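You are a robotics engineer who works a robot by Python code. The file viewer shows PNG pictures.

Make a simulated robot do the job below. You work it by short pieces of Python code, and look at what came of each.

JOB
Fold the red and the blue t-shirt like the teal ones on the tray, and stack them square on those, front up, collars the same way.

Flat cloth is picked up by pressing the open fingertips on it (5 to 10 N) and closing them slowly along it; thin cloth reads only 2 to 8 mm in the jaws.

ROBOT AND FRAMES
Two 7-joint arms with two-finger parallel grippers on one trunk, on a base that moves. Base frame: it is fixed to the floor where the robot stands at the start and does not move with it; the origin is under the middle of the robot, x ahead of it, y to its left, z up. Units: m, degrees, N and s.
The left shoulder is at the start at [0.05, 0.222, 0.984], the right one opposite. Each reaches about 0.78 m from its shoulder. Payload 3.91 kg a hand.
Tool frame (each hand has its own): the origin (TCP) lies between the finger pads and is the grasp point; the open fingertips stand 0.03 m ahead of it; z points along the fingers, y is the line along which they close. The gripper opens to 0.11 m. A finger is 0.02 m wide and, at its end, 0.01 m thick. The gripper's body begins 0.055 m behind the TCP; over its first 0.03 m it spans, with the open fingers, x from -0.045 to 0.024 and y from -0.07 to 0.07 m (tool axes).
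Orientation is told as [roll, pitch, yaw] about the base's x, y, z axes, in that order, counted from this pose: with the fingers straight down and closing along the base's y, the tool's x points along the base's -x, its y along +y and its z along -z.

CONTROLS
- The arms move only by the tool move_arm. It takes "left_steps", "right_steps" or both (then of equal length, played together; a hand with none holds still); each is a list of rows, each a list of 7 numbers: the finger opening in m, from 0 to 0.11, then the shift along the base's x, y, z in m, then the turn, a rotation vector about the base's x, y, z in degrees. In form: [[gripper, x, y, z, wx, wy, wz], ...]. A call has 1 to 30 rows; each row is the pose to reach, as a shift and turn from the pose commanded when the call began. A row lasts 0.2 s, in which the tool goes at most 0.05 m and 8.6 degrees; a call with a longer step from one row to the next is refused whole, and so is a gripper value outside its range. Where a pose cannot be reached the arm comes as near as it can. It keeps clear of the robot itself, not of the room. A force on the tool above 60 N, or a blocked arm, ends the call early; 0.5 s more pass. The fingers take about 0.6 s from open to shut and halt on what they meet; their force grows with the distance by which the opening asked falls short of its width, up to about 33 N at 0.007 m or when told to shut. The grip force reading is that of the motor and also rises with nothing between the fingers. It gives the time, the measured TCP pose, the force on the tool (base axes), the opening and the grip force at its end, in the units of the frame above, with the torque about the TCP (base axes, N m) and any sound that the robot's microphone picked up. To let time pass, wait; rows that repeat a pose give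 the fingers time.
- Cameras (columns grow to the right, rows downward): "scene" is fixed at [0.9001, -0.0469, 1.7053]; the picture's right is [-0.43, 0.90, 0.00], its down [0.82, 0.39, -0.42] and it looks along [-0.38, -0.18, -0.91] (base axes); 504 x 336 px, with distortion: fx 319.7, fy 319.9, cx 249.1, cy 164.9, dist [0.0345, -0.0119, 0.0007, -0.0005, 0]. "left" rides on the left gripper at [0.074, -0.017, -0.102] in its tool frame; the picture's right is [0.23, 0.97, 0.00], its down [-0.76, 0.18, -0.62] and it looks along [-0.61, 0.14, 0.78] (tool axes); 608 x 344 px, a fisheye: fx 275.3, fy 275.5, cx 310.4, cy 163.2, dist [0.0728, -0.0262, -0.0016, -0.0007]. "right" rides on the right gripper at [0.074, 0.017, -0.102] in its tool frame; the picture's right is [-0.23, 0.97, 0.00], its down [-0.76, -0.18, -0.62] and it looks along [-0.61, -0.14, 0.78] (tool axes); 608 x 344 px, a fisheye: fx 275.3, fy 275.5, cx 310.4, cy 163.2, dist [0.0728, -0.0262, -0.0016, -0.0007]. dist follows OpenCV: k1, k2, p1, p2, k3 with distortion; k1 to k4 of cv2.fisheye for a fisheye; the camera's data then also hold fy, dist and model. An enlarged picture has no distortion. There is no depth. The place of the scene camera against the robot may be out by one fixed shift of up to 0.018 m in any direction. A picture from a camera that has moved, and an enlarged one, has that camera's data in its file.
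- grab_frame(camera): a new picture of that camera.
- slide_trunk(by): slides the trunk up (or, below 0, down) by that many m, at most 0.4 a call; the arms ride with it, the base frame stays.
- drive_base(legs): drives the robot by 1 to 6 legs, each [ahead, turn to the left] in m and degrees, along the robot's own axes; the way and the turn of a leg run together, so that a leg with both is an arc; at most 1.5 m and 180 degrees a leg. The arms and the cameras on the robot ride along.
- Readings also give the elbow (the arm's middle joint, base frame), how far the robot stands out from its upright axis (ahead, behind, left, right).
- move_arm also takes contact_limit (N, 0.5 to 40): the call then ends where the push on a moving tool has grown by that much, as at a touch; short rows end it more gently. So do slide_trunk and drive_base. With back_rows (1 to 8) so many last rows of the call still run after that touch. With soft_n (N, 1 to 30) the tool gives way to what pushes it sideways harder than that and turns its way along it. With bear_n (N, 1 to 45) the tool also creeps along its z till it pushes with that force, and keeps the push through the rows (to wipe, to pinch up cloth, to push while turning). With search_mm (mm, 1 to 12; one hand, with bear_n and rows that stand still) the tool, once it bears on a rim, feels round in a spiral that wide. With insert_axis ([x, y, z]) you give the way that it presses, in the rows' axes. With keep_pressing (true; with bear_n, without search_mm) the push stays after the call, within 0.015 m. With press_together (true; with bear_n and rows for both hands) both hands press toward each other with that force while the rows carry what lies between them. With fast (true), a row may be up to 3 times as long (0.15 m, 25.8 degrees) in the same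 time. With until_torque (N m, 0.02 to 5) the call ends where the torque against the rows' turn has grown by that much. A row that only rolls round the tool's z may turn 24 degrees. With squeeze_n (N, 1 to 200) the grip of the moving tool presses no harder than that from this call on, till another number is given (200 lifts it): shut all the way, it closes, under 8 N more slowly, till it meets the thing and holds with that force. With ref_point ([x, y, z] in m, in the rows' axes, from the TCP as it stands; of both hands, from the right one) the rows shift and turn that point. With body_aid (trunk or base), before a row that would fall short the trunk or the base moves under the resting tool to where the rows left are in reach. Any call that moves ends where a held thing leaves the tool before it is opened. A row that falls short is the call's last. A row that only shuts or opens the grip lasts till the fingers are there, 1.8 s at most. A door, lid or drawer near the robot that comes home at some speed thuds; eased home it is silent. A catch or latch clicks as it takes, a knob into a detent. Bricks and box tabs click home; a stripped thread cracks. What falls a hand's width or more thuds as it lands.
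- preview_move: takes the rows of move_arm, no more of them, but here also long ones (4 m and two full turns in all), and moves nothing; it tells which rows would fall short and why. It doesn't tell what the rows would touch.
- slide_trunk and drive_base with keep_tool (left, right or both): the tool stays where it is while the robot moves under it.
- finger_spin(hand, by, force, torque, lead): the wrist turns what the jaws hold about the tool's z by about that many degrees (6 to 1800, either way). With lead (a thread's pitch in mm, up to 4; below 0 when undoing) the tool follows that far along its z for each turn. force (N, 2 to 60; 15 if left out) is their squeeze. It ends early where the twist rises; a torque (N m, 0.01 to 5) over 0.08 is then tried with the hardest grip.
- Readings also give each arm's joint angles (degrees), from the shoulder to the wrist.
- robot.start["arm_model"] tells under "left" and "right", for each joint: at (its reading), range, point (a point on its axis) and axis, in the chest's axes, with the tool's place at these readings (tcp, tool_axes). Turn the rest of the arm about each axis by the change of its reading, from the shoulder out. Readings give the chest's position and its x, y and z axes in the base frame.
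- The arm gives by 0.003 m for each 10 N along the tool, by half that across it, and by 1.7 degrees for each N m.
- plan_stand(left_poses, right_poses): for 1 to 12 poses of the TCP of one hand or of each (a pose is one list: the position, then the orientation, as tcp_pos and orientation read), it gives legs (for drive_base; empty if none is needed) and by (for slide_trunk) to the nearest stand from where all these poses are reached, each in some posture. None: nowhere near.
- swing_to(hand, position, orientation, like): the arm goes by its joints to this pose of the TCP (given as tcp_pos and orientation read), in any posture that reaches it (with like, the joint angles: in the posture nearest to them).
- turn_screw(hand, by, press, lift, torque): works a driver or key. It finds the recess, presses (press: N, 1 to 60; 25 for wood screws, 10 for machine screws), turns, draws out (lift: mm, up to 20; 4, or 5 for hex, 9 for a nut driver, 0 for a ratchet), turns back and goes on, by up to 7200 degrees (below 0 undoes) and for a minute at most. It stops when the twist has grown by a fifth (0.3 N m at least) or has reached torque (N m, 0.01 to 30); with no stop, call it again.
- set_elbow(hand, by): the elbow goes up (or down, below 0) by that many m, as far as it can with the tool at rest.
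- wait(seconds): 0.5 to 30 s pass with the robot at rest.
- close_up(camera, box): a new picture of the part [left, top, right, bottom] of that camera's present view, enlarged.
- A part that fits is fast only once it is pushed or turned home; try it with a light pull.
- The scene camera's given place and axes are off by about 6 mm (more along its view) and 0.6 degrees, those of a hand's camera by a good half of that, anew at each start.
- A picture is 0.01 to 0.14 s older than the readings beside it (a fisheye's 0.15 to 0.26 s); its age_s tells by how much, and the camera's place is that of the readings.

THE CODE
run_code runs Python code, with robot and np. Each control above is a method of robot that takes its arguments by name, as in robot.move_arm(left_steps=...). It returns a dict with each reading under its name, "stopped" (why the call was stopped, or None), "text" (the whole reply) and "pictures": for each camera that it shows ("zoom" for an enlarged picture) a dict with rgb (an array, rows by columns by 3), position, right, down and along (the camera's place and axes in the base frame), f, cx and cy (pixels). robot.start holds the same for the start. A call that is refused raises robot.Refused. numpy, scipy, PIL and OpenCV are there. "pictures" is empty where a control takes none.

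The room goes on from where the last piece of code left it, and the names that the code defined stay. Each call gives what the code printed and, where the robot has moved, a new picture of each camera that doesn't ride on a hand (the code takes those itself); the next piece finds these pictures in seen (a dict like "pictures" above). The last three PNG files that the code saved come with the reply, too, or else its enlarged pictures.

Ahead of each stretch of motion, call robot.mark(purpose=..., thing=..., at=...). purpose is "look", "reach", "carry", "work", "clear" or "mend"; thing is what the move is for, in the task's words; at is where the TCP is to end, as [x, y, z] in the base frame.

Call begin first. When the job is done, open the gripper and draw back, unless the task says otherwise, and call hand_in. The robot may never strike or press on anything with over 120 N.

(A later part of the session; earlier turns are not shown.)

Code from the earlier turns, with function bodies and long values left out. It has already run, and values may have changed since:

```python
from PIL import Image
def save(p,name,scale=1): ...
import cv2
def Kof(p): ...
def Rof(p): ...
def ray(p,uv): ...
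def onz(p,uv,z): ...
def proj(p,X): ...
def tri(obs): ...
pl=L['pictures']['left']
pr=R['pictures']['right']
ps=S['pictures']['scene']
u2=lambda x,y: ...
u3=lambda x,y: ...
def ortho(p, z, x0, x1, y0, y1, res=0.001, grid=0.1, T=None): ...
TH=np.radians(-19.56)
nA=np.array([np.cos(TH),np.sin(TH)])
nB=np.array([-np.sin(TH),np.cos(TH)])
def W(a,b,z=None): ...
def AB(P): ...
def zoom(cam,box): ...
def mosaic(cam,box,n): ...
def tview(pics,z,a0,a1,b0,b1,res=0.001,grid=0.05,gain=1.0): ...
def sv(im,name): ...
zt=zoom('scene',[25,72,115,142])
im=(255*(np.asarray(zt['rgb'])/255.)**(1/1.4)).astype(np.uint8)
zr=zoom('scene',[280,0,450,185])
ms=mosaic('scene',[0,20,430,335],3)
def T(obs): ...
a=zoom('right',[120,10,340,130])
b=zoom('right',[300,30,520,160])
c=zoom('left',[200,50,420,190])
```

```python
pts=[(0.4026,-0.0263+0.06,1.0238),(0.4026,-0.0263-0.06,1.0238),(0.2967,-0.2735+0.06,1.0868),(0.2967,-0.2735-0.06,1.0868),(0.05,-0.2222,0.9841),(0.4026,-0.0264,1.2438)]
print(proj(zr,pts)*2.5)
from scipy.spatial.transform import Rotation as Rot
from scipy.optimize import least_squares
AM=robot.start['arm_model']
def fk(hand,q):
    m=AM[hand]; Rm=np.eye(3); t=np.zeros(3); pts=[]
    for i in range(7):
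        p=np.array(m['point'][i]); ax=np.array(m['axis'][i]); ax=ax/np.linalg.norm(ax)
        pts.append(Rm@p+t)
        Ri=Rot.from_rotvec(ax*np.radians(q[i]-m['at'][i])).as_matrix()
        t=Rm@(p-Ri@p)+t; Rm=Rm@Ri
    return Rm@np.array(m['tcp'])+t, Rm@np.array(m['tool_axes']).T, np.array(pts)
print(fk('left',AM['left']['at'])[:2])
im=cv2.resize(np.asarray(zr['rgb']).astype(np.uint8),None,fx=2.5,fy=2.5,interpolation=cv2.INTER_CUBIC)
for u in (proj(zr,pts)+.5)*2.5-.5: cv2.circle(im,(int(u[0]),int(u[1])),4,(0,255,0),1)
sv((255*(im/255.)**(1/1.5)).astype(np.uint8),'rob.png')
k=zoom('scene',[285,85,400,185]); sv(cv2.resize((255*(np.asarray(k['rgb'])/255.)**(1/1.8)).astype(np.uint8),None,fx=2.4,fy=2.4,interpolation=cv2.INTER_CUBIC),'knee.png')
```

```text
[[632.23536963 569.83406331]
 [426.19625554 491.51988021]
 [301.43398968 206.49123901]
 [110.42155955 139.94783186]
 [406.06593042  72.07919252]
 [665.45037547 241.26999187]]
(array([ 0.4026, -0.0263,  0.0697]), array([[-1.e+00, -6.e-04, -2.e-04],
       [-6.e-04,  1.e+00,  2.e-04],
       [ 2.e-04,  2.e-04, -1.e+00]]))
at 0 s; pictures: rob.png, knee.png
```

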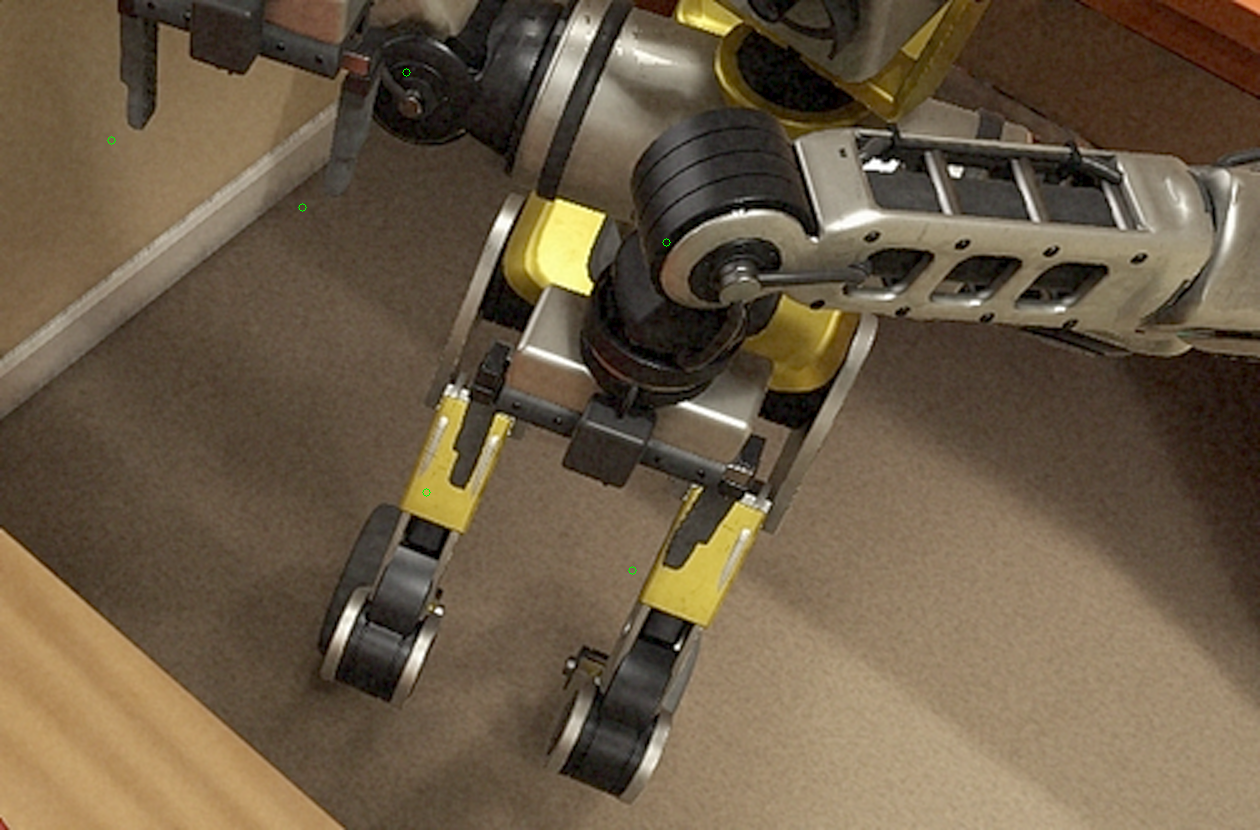

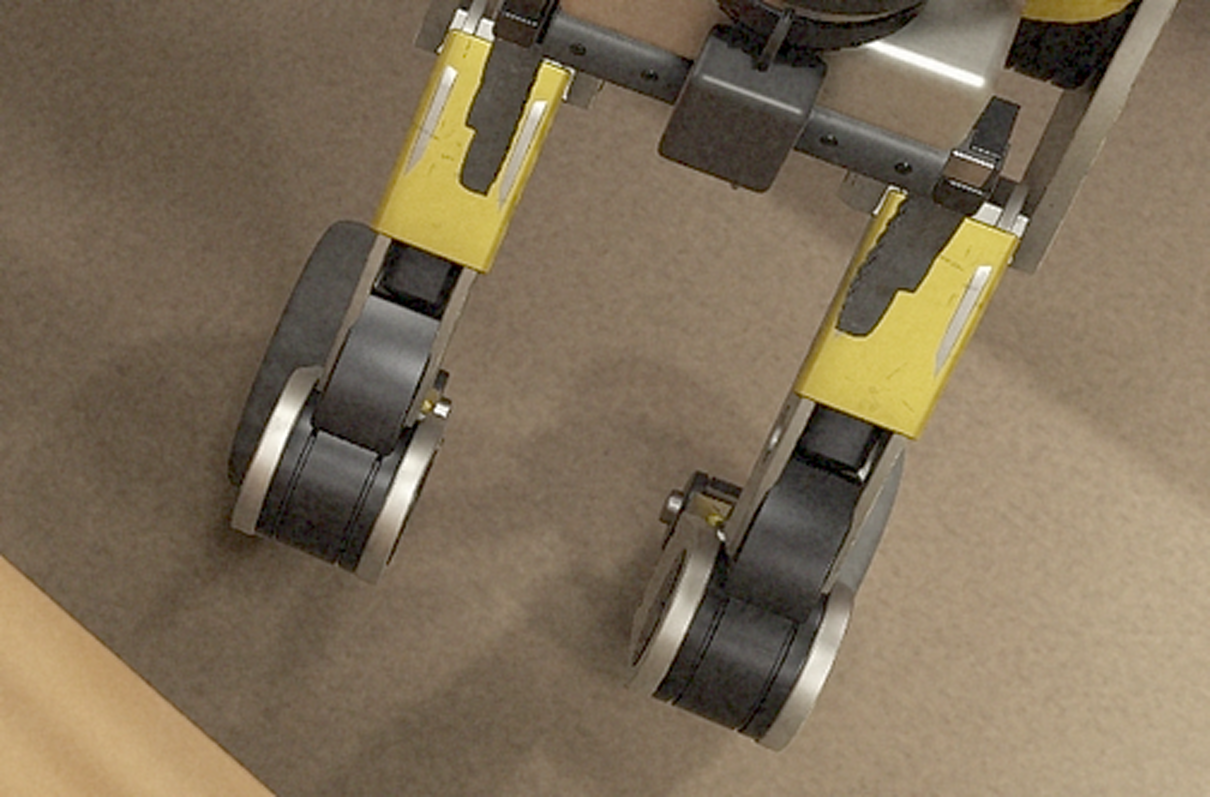

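```python
from scipy.spatial.transform import Slerp
R0=np.diag([-1.,1,-1])
def Rori(o): return Rot.from_euler('xyz',o,degrees=True).as_matrix()@R0
def oriR(Rm): return Rot.from_matrix(Rm@R0.T).as_euler('xyz',degrees=True)
THd=np.degrees(TH)
def Rt(yaw=0,tilt=0,roll=0,spin=0):
    # table-frame: yaw about z, fingers tilted forward by tilt, then leaned (fingers to the left) by roll; spin about the tool's own axis (as yaw)
    return (Rot.from_euler('z',THd+yaw,degrees=True)*Rot.from_euler('x',roll,degrees=True)*Rot.from_euler('y',-tilt,degrees=True)*Rot.from_euler('z',spin,degrees=True)).as_matrix()@R0
last=dict(robot.start); CMD={}
def sync(r=None,hands=('left','right')):
    r=r or last
    for h in hands:
        g=CMD[h][2] if h in CMD else 0.11
        CMD[h]=(np.array(r[h+'_tcp_pos'],float),Rori(r[h+'_orientation']),g)
sync()
def show(r):
    global last
    last=r
    print('t',r['time'],'stopped',r['stopped'],'base',r.get('robot x, y, heading'),'chest z',r['chest position'][2],'out',r.get('stands out'))
    for h in ('left','right'):
        p=np.array(r[h+'_tcp_pos']);Rm=Rori(r[h+'_orientation'])
        print(' ',h,'ab',AB(p).round(4),'tip',AB(p+0.03*Rm[:,2]).round(4),'z',AB(Rm[:,2]).round(2),'F',r[h+'_ft_force'],'w',r[h+'_width'],'g',r[h+'_gripper_force'],'q',r[h+'_joint angles'],'elb',AB(r[h+'_elbow']).round(2))
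robot.mark(purpose='reach',thing='red t-shirt',at=[0.40,-0.38,1.11])
r=robot.drive_base(legs=[[0.03,-28.7],[0.17,0]]); show(r); sync(r); print(r['text'])
```

```text
t 3.1 stopped None base [0.1732, -0.0872, -28.5] chest z 0.9841 out [0.45, 0.29, 0.29, 0.48]
  left ab [ 0.5864 -0.1137  1.0533] tip [ 0.5864 -0.1137  1.0233] z [ 0.  0. -1.] F [0.1, -1.4, 0.2] w 0.11 g 0.0 q [135.5, 3.5, -104.2, 69.7, 135.9, -97.2, 63.4] elb [0.49 0.15 1.19]
  right ab [ 0.4429 -0.3406  1.1168] tip [ 0.4429 -0.3406  1.0868] z [ 0.  0. -1.] F [-1.6, -0.3, -1.6] w 0.11 g 0.0 q [2.3, 139.3, 32.5, 99.4, -33.1, 104.7, -148.4] elb [ 0.19 -0.44  1.22]
time: 3.1
left_tcp_pos: [0.5145, -0.3035, 1.0533]
left_orientation: [0.0, 0.0, -28.7]
left_ft_force: [0.1, -1.4, 0.2]
left_ft_torque: [0.15, 0.0, -0.09]
left_width: 0.11
left_gripper_force: 0.0
left_joint angles: [135.5, 3.5, -104.2, 69.7, 135.9, -97.2, 63.4]
left_elbow: [0.511, -0.019, 1.193]
right_tcp_pos: [0.3033, -0.4692, 1.1168]
right_orientation: [0.0, 0.0, -28.6]
right_ft_force: [-1.6, -0.3, -1.6]
right_ft_torque: [0.1, -0.3, -0.09]
right_width: 0.11
right_gripper_force: 0.0
right_joint angles: [2.3, 139.3, 32.5, 99.4, -33.1, 104.7, -148.4]
right_elbow: [0.029, -0.472, 1.217]
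trunk travel left (down, up): [-0.226, 0.256]
robot x, y, heading: [0.1732, -0.0872, -28.5]
stands out: [0.45, 0.29, 0.29, 0.48]
chest position: [0.1742, -0.087, 0.9841]
chest axes: [[0.8771, -0.4803, -0.0002], [0.4803, 0.8771, 0.0], [0.0002, -0.0001, 1.0]]
at 3 s; pictures: scene
```

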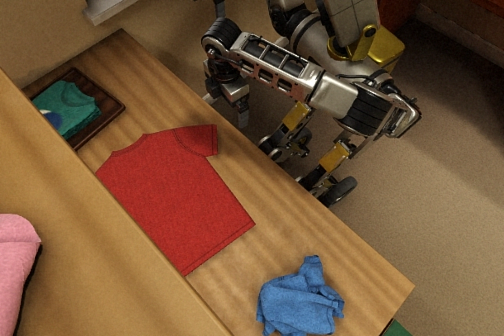

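```python
def G(cam): return robot.grab_frame(camera=cam)['pictures'][cam]
def gam(p,name,scale=2,g=1.3):
    im=(255*(np.asarray(p['rgb'])/255.)**(1/g)).astype(np.uint8); sv(cv2.resize(im,None,fx=scale,fy=scale,interpolation=cv2.INTER_CUBIC),name)
pl2=G('left');pr2=G('right')
gam(pl2,'l.png');gam(pr2,'r.png')
k2=zoom('scene',[190,20,430,220]); gam(k2,'k.png',2.5,1.6)
```

```text
at 3 s; pictures: l.png, r.png, k.png
```

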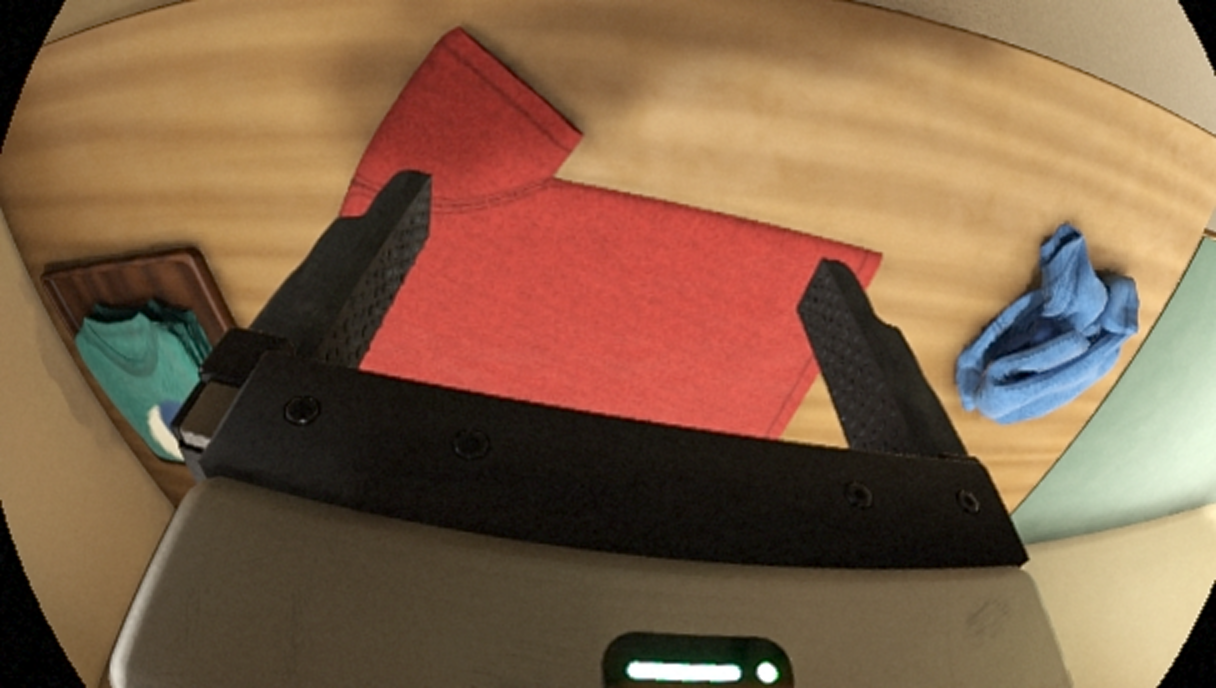

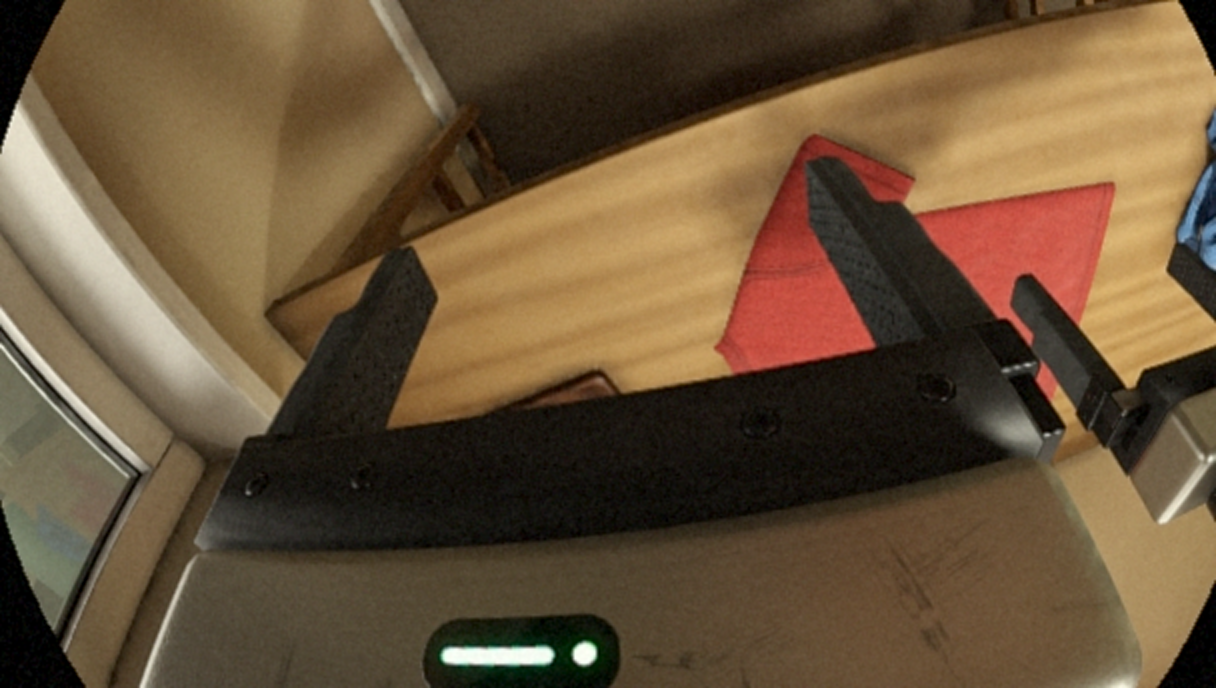

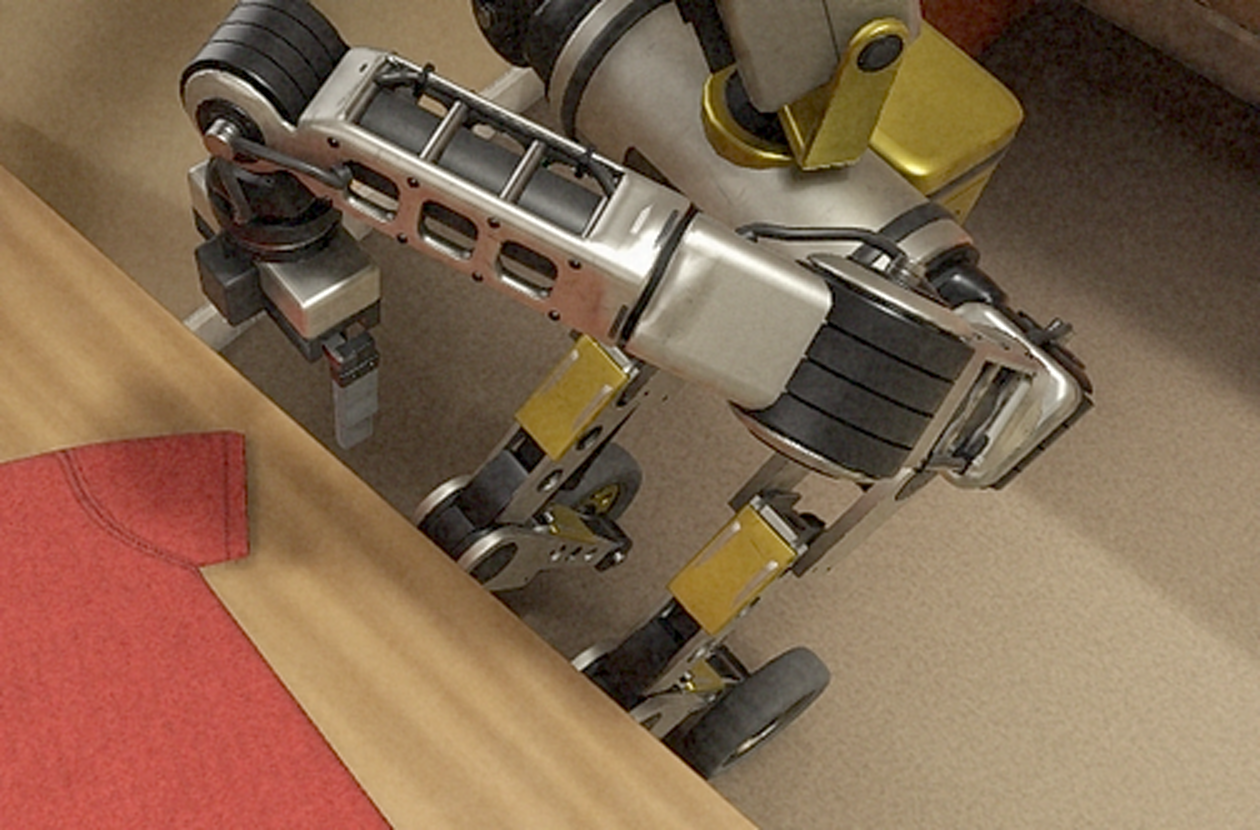

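```python
print('sleeve top',T([(pl,u2(143,83)),(pr,u2(526,258)),(pl2,u2(460,26)),(pr2,u2(813,134))]))
print('sleeve bot',T([(pl,u2(204,196)),(pr,u2(608,326)),(pl2,u2(583,133)),(pr2,u2(915,180))]))
print('armpit',T([(pl,u2(186,217)),(pr,u2(586,349)),(pl2,u2(554,178))]))
print('hem',T([(pl,u2(427,373)),(pl2,u2(882,254)),(pr2,u2(1114,183))]))
print('collar',T([(pl,u2(39,203)),(pr,u2(403,388)),(pr2,u2(714,348))]))
print('tablecorner',T([(pr,u2(62,207)),(pr2,u2(265,315))]))
zt2=zoom('left',[15,105,135,255]); gam(zt2,'t2.png',1.6)
zb2=zoom('left',[465,100,585,220]); gam(zb2,'b2.png',1.6)
sv(np.vstack([tview(pl2,0.805,0.45,1.1,-0.85,0.55,0.001),tview(pr2,0.805,0.45,0.9,-0.85,0.55,0.001)]),'top.png')
```

```text
sleeve top (array([ 0.561, -0.221,  0.794]), [0.0017, 0.0033, 0.0038, 0.0023])
sleeve bot (array([ 0.631, -0.139,  0.797]), [0.0025, 0.0039, 0.0034, 0.0024])
armpit (array([ 0.669, -0.159,  0.79 ]), [0.0017, 0.0032, 0.0034])
hem (array([0.704, 0.101, 0.798]), [0.002, 0.0023, 0.0041])
collar (array([ 0.749, -0.364,  0.793]), [0.0025, 0.0025, 0.0018])
tablecorner (array([ 0.52 , -0.781,  0.804]), [0.0018, 0.0018])
at 3 s; pictures: t2.png, b2.png, top.png
```

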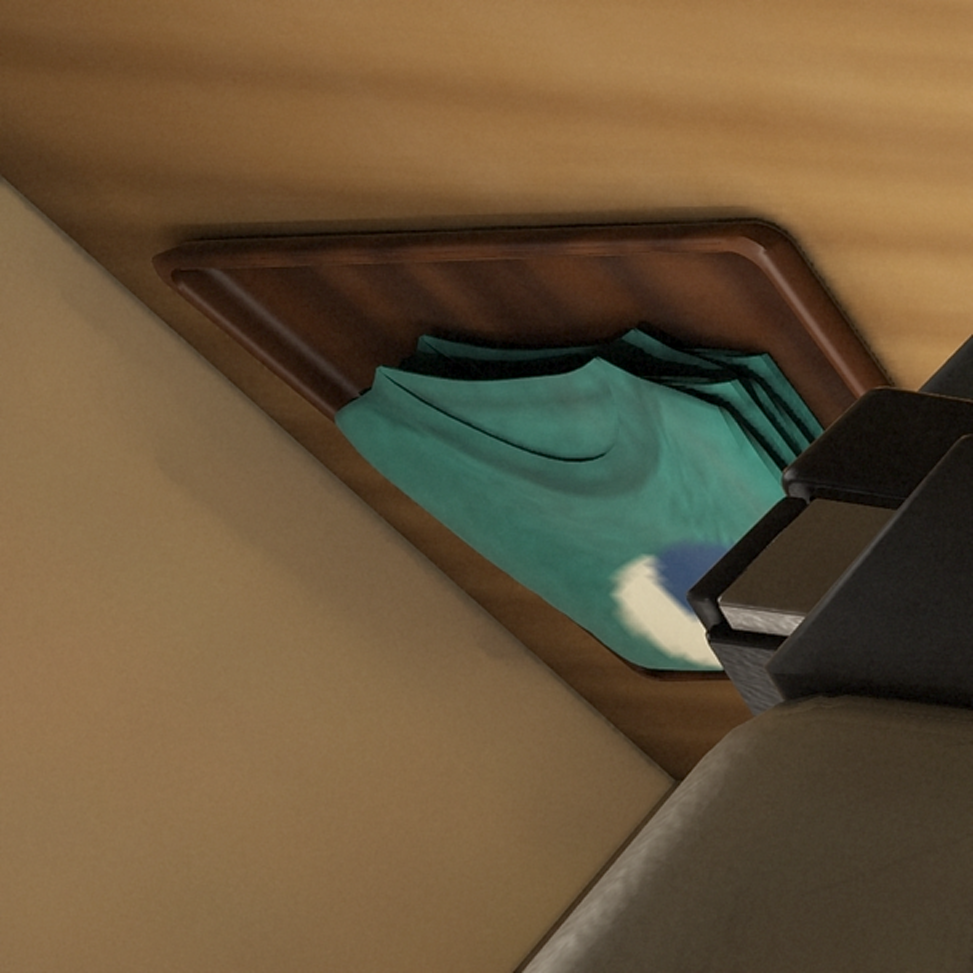

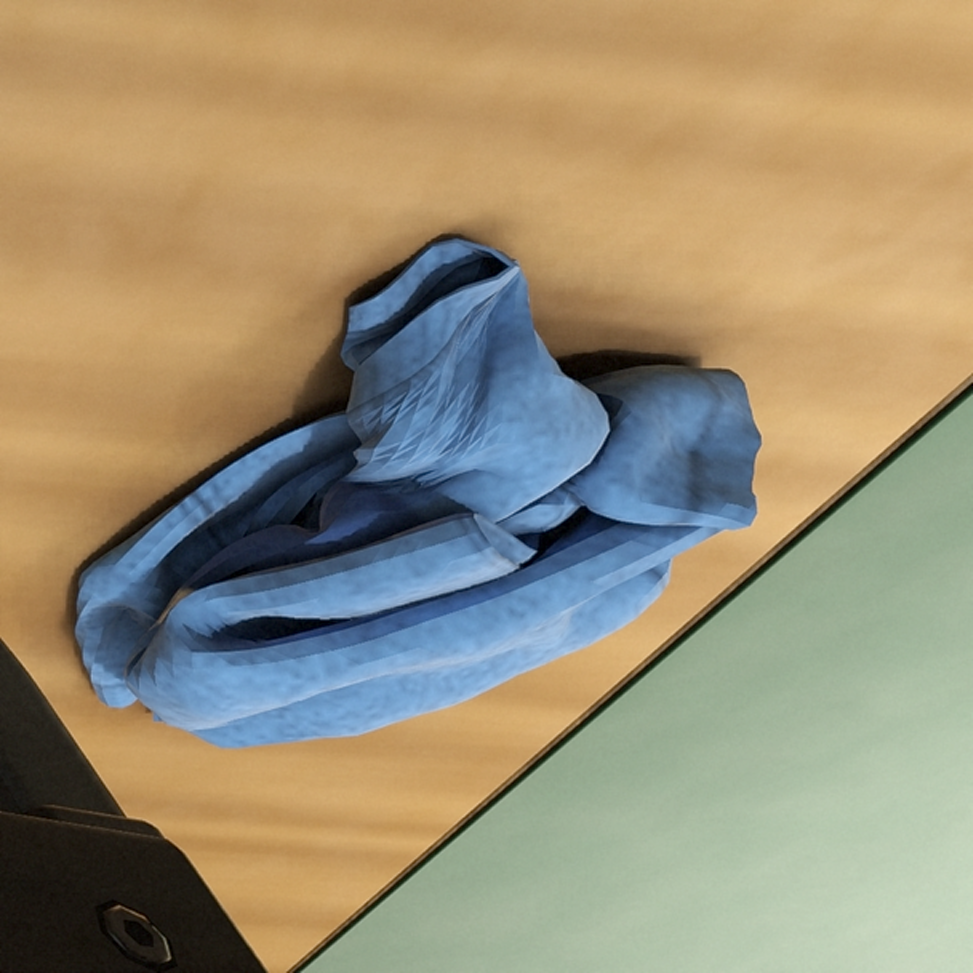

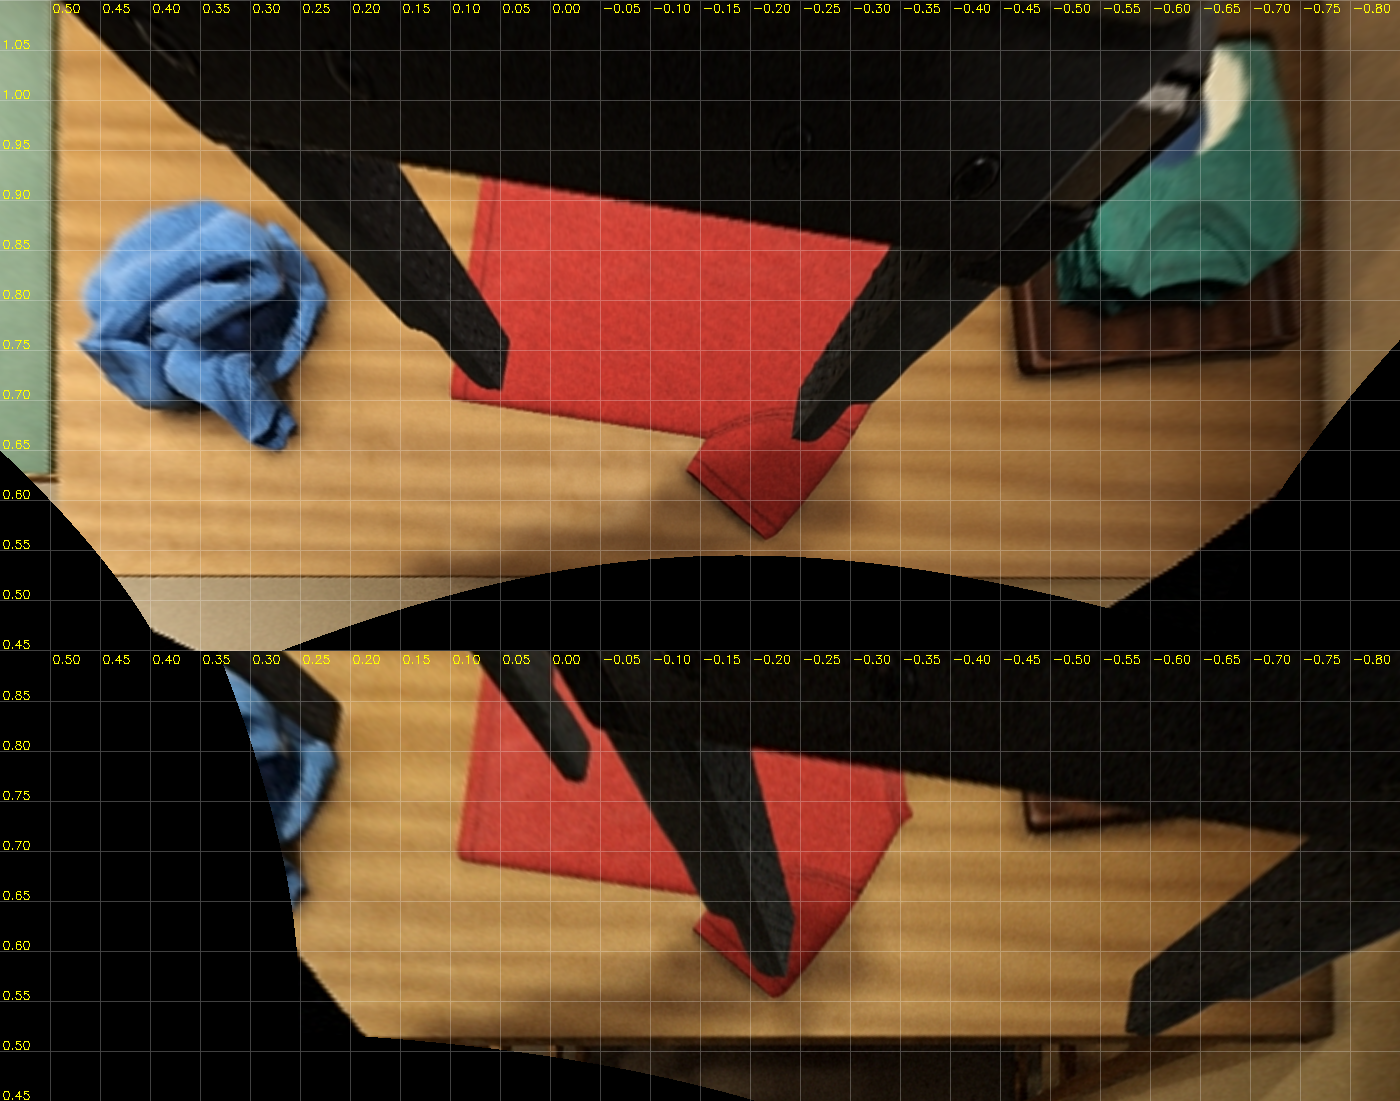

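```python
ZT=0.795
def pose(a,b,z,Rm,g):   # fingertip middle at (a,b,z) in the table frame -> TCP pose
    return (W(a,b,z)-0.03*Rm[:,2],Rm,g)
def tipof(P): return AB(P[0]+0.03*P[1][:,2])
def lerp(P,Q,t):
    d=Rot.from_matrix(Q[1]@P[1].T).as_rotvec(); Rm=Rot.from_rotvec(d*t).as_matrix()@P[1]
    tp=(P[0]+0.03*P[1][:,2])*(1-t)+(Q[0]+0.03*Q[1][:,2])*t
    return (tp-0.03*Rm[:,2],Rm,P[2]*(1-t)+Q[2]*t)
def dense(ways,step=0.04,ang=7.5,ease=True,smooth=0.0,nmin=1):
    # ways: {hand:[poses]} equal length; gives {hand:[row poses]}
    hs=list(ways); full={h:[CMD[h]]+list(ways[h]) for h in hs}; n=len(full[hs[0]])-1
    cost=[]
    for i in range(n):
        c=1e-3
        for h in hs:
            P,Q=full[h][i],full[h][i+1]
            c=max(c,np.linalg.norm(Q[0]-P[0])/step,np.linalg.norm(tipof(Q)-tipof(P))/step,np.degrees(Rot.from_matrix(Q[1]@P[1].T).magnitude())/ang)
        cost.append(c)
    cum=np.r_[0,np.cumsum(cost)]; Ltot=cum[-1]
    N=max(nmin,int(np.ceil(Ltot+(1 if ease and Ltot>1.5 else 0))))
    w=np.ones(N)
    if ease and N>2: w[0]=w[-1]=0.5
    ss=np.cumsum(w)/w.sum()*Ltot
    def at(h,s):
        s=min(max(s,0),Ltot); i=min(np.searchsorted(cum,s,side='right')-1,n-1)
        return lerp(full[h][i],full[h][i+1],(s-cum[i])/cost[i])
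    out={}
    for h in hs:
        o=[]
        for s in ss:
            k=min(smooth,s,Ltot-s)
            o.append(at(h,s) if k<1e-6 else lerp(lerp(at(h,s-k),at(h,s+k),0.5),at(h,s),0.4))
        out[h]=o
    return out
def rows_of(h,Ps):
    C=CMD[h]
    return [[float(np.clip(P[2],0,0.11))]+[float(v) for v in (P[0]-C[0])]+[float(v) for v in Rot.from_matrix(P[1]@C[1].T).as_rotvec(degrees=True)] for P in Ps]
def prev(D,quiet=False):
    kw={h+'_steps':rows_of(h,D[h]) for h in D}
    r=robot.preview_move(**kw)
    if not quiet: print(len(list(D.values())[0]),'rows:',r['text'])
    return r
def play(D,verbose=True,**kw):
    n=len(list(D.values())[0]); i=0
    while i<n:
        m=n-i if n-i<=30 else (30 if n-i>60 else (n-i+1)//2)
        a={h+'_steps':rows_of(h,D[h][i:i+m]) for h in D}
        r=robot.move_arm(**a,**kw); i+=m
        for h in D: CMD[h]=D[h][i-1]
        if r['stopped']:
            sync(r,list(D)); break
    global last; last=r
    if verbose: show(r)
    extra=[l for l in r['text'].split('\n') if not l.startswith(('left_','right_','time','trunk','robot x','stands','chest'))]
    if extra: print(extra)
    return r
def mark(purpose,thing,P): robot.mark(purpose=purpose,thing=thing,at=[float(v) for v in P[0]])
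PL=pose(0.567,0.094,0.92,Rt(-9,20),0.04)
PR=pose(0.53,-0.35,1.04,Rt(-25,55),0.04)
D=dense({'left':[PL],'right':[PR]}); r=prev(D); print(r.keys())
```

```text
9 rows: every row is in reach
dict_keys(['stopped', 'text', 'every row is in reach', 'pictures'])
at 3 s; pictures: scene
```

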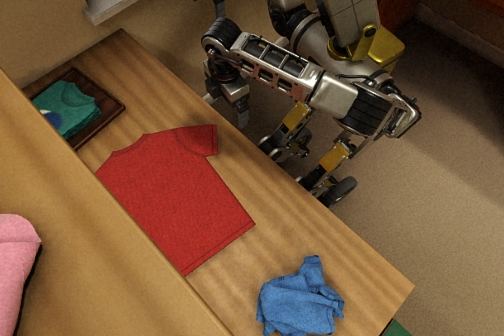

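```python
PR=pose(0.53,-0.35,1.04,Rt(-25,55),0.11)
D=dense({'left':[PL],'right':[PR]})
mark('look','shelf over the table and teal t-shirts on the tray',PR)
r=play(D)
pr3=G('right');pl3=G('left');gam(pr3,'r.png');gam(pl3,'l.png')
k2=zoom('scene',[190,20,430,220]); gam(k2,'k.png',2.5,1.6)
```

```text
t 5.3 stopped None base [0.1747, -0.0875, -28.4] chest z 0.9843 out [0.41, 0.29, 0.51, 0.5]
  left ab [0.5568 0.0954 0.9478] tip [0.5668 0.0939 0.9196] z [ 0.33 -0.05 -0.94] F [-0.1, -1.2, -0.7] w 0.0402 g 0.1 q [146.5, 51.1, -116.5, 133.0, 108.7, -77.8, 74.7] elb [0.43 0.39 1.15]
  right ab [ 0.5084 -0.3392  1.0568] tip [ 0.5307 -0.3495  1.0397] z [ 0.75 -0.35 -0.57] F [0.3, 0.3, 0.7] w 0.11 g 0.0 q [14.0, 134.0, 26.7, 139.2, -87.2, 64.2, -96.3] elb [ 0.14 -0.45  1.2 ]
["left joints allow a turn about the tool's z of: [250.0, -100.0]", "right joints allow a turn about the tool's z of: [270.0, -70.0]"]
at 5 s; pictures: scene, r.png, l.png, k.png
```

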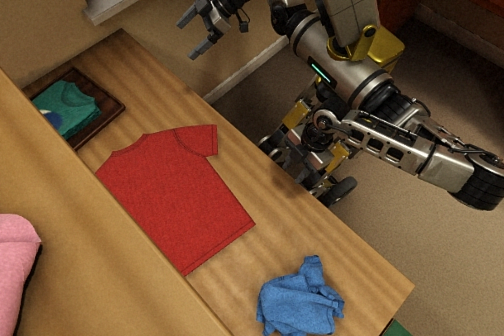

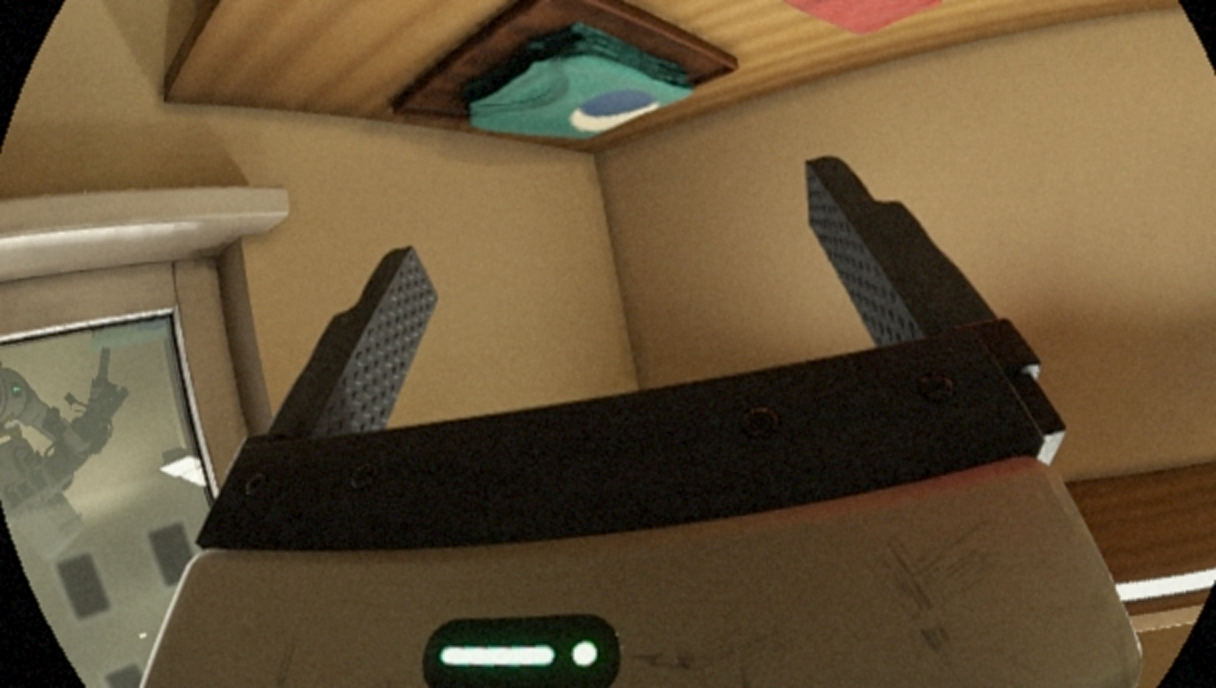

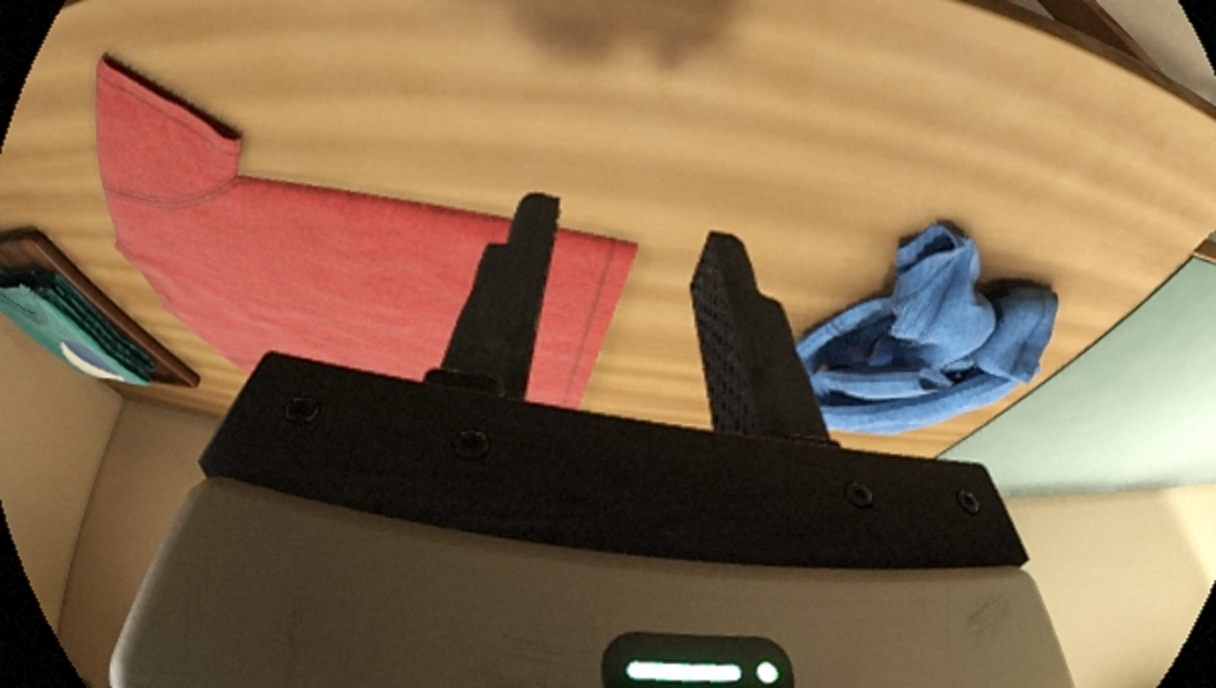

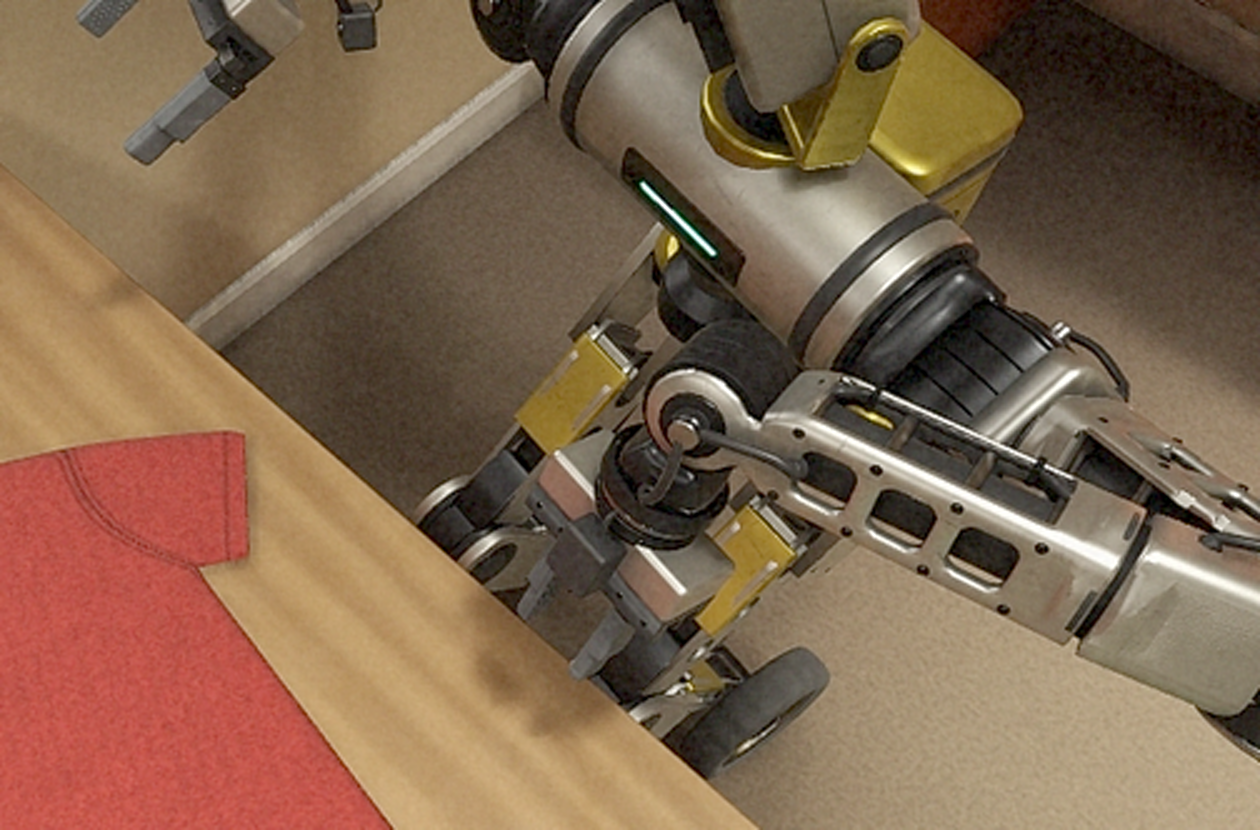

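```python
def ona(p,uv,a):
    v=AB(ray(p,uv)[0]);o=AB(p['position']); return (o+v*(a-o[0])/v[0]).round(3)
print('corner of table/walls',AB(onz(pr3,u2(595,153),ZT)))
print('shelf back',ona(pr3,u2(1150,470),1.205),'front',ona(pr3,u2(1170,612),0.90),ona(pr3,u2(1170,625),0.90))
print('sill',T([(pr3,u2(288,192)),(pr,u2(48,346))]))
zt3=zoom('right',[190,0,380,90]); gam(zt3,'t3.png',2)
zt4=zoom('left',[0,105,110,215]); gam(zt4,'t4.png',1.6)
print(zt3['rgb'].shape)
sv(np.hstack([tview(zt3,0.845,0.7,1.12,-0.8,-0.42,0.0008,gain=1.3),tview(zt2,0.845,0.7,1.12,-0.8,-0.42,0.0008,gain=1.3),tview(zt,0.845,0.7,1.12,-0.8,-0.42,0.0008,gain=1.3)]),'top.png')
```

```text
corner of table/walls [ 1.2029111  -0.78058882  0.795     ]
shelf back [1.205 0.012 1.413] front [ 0.9   -0.052  1.432] [ 0.9   -0.049  1.449]
sill (array([ 0.685, -0.859,  0.862]), [0.0036, 0.0036])
(608, 608, 3)
at 5 s; pictures: t3.png, t4.png, top.png
```

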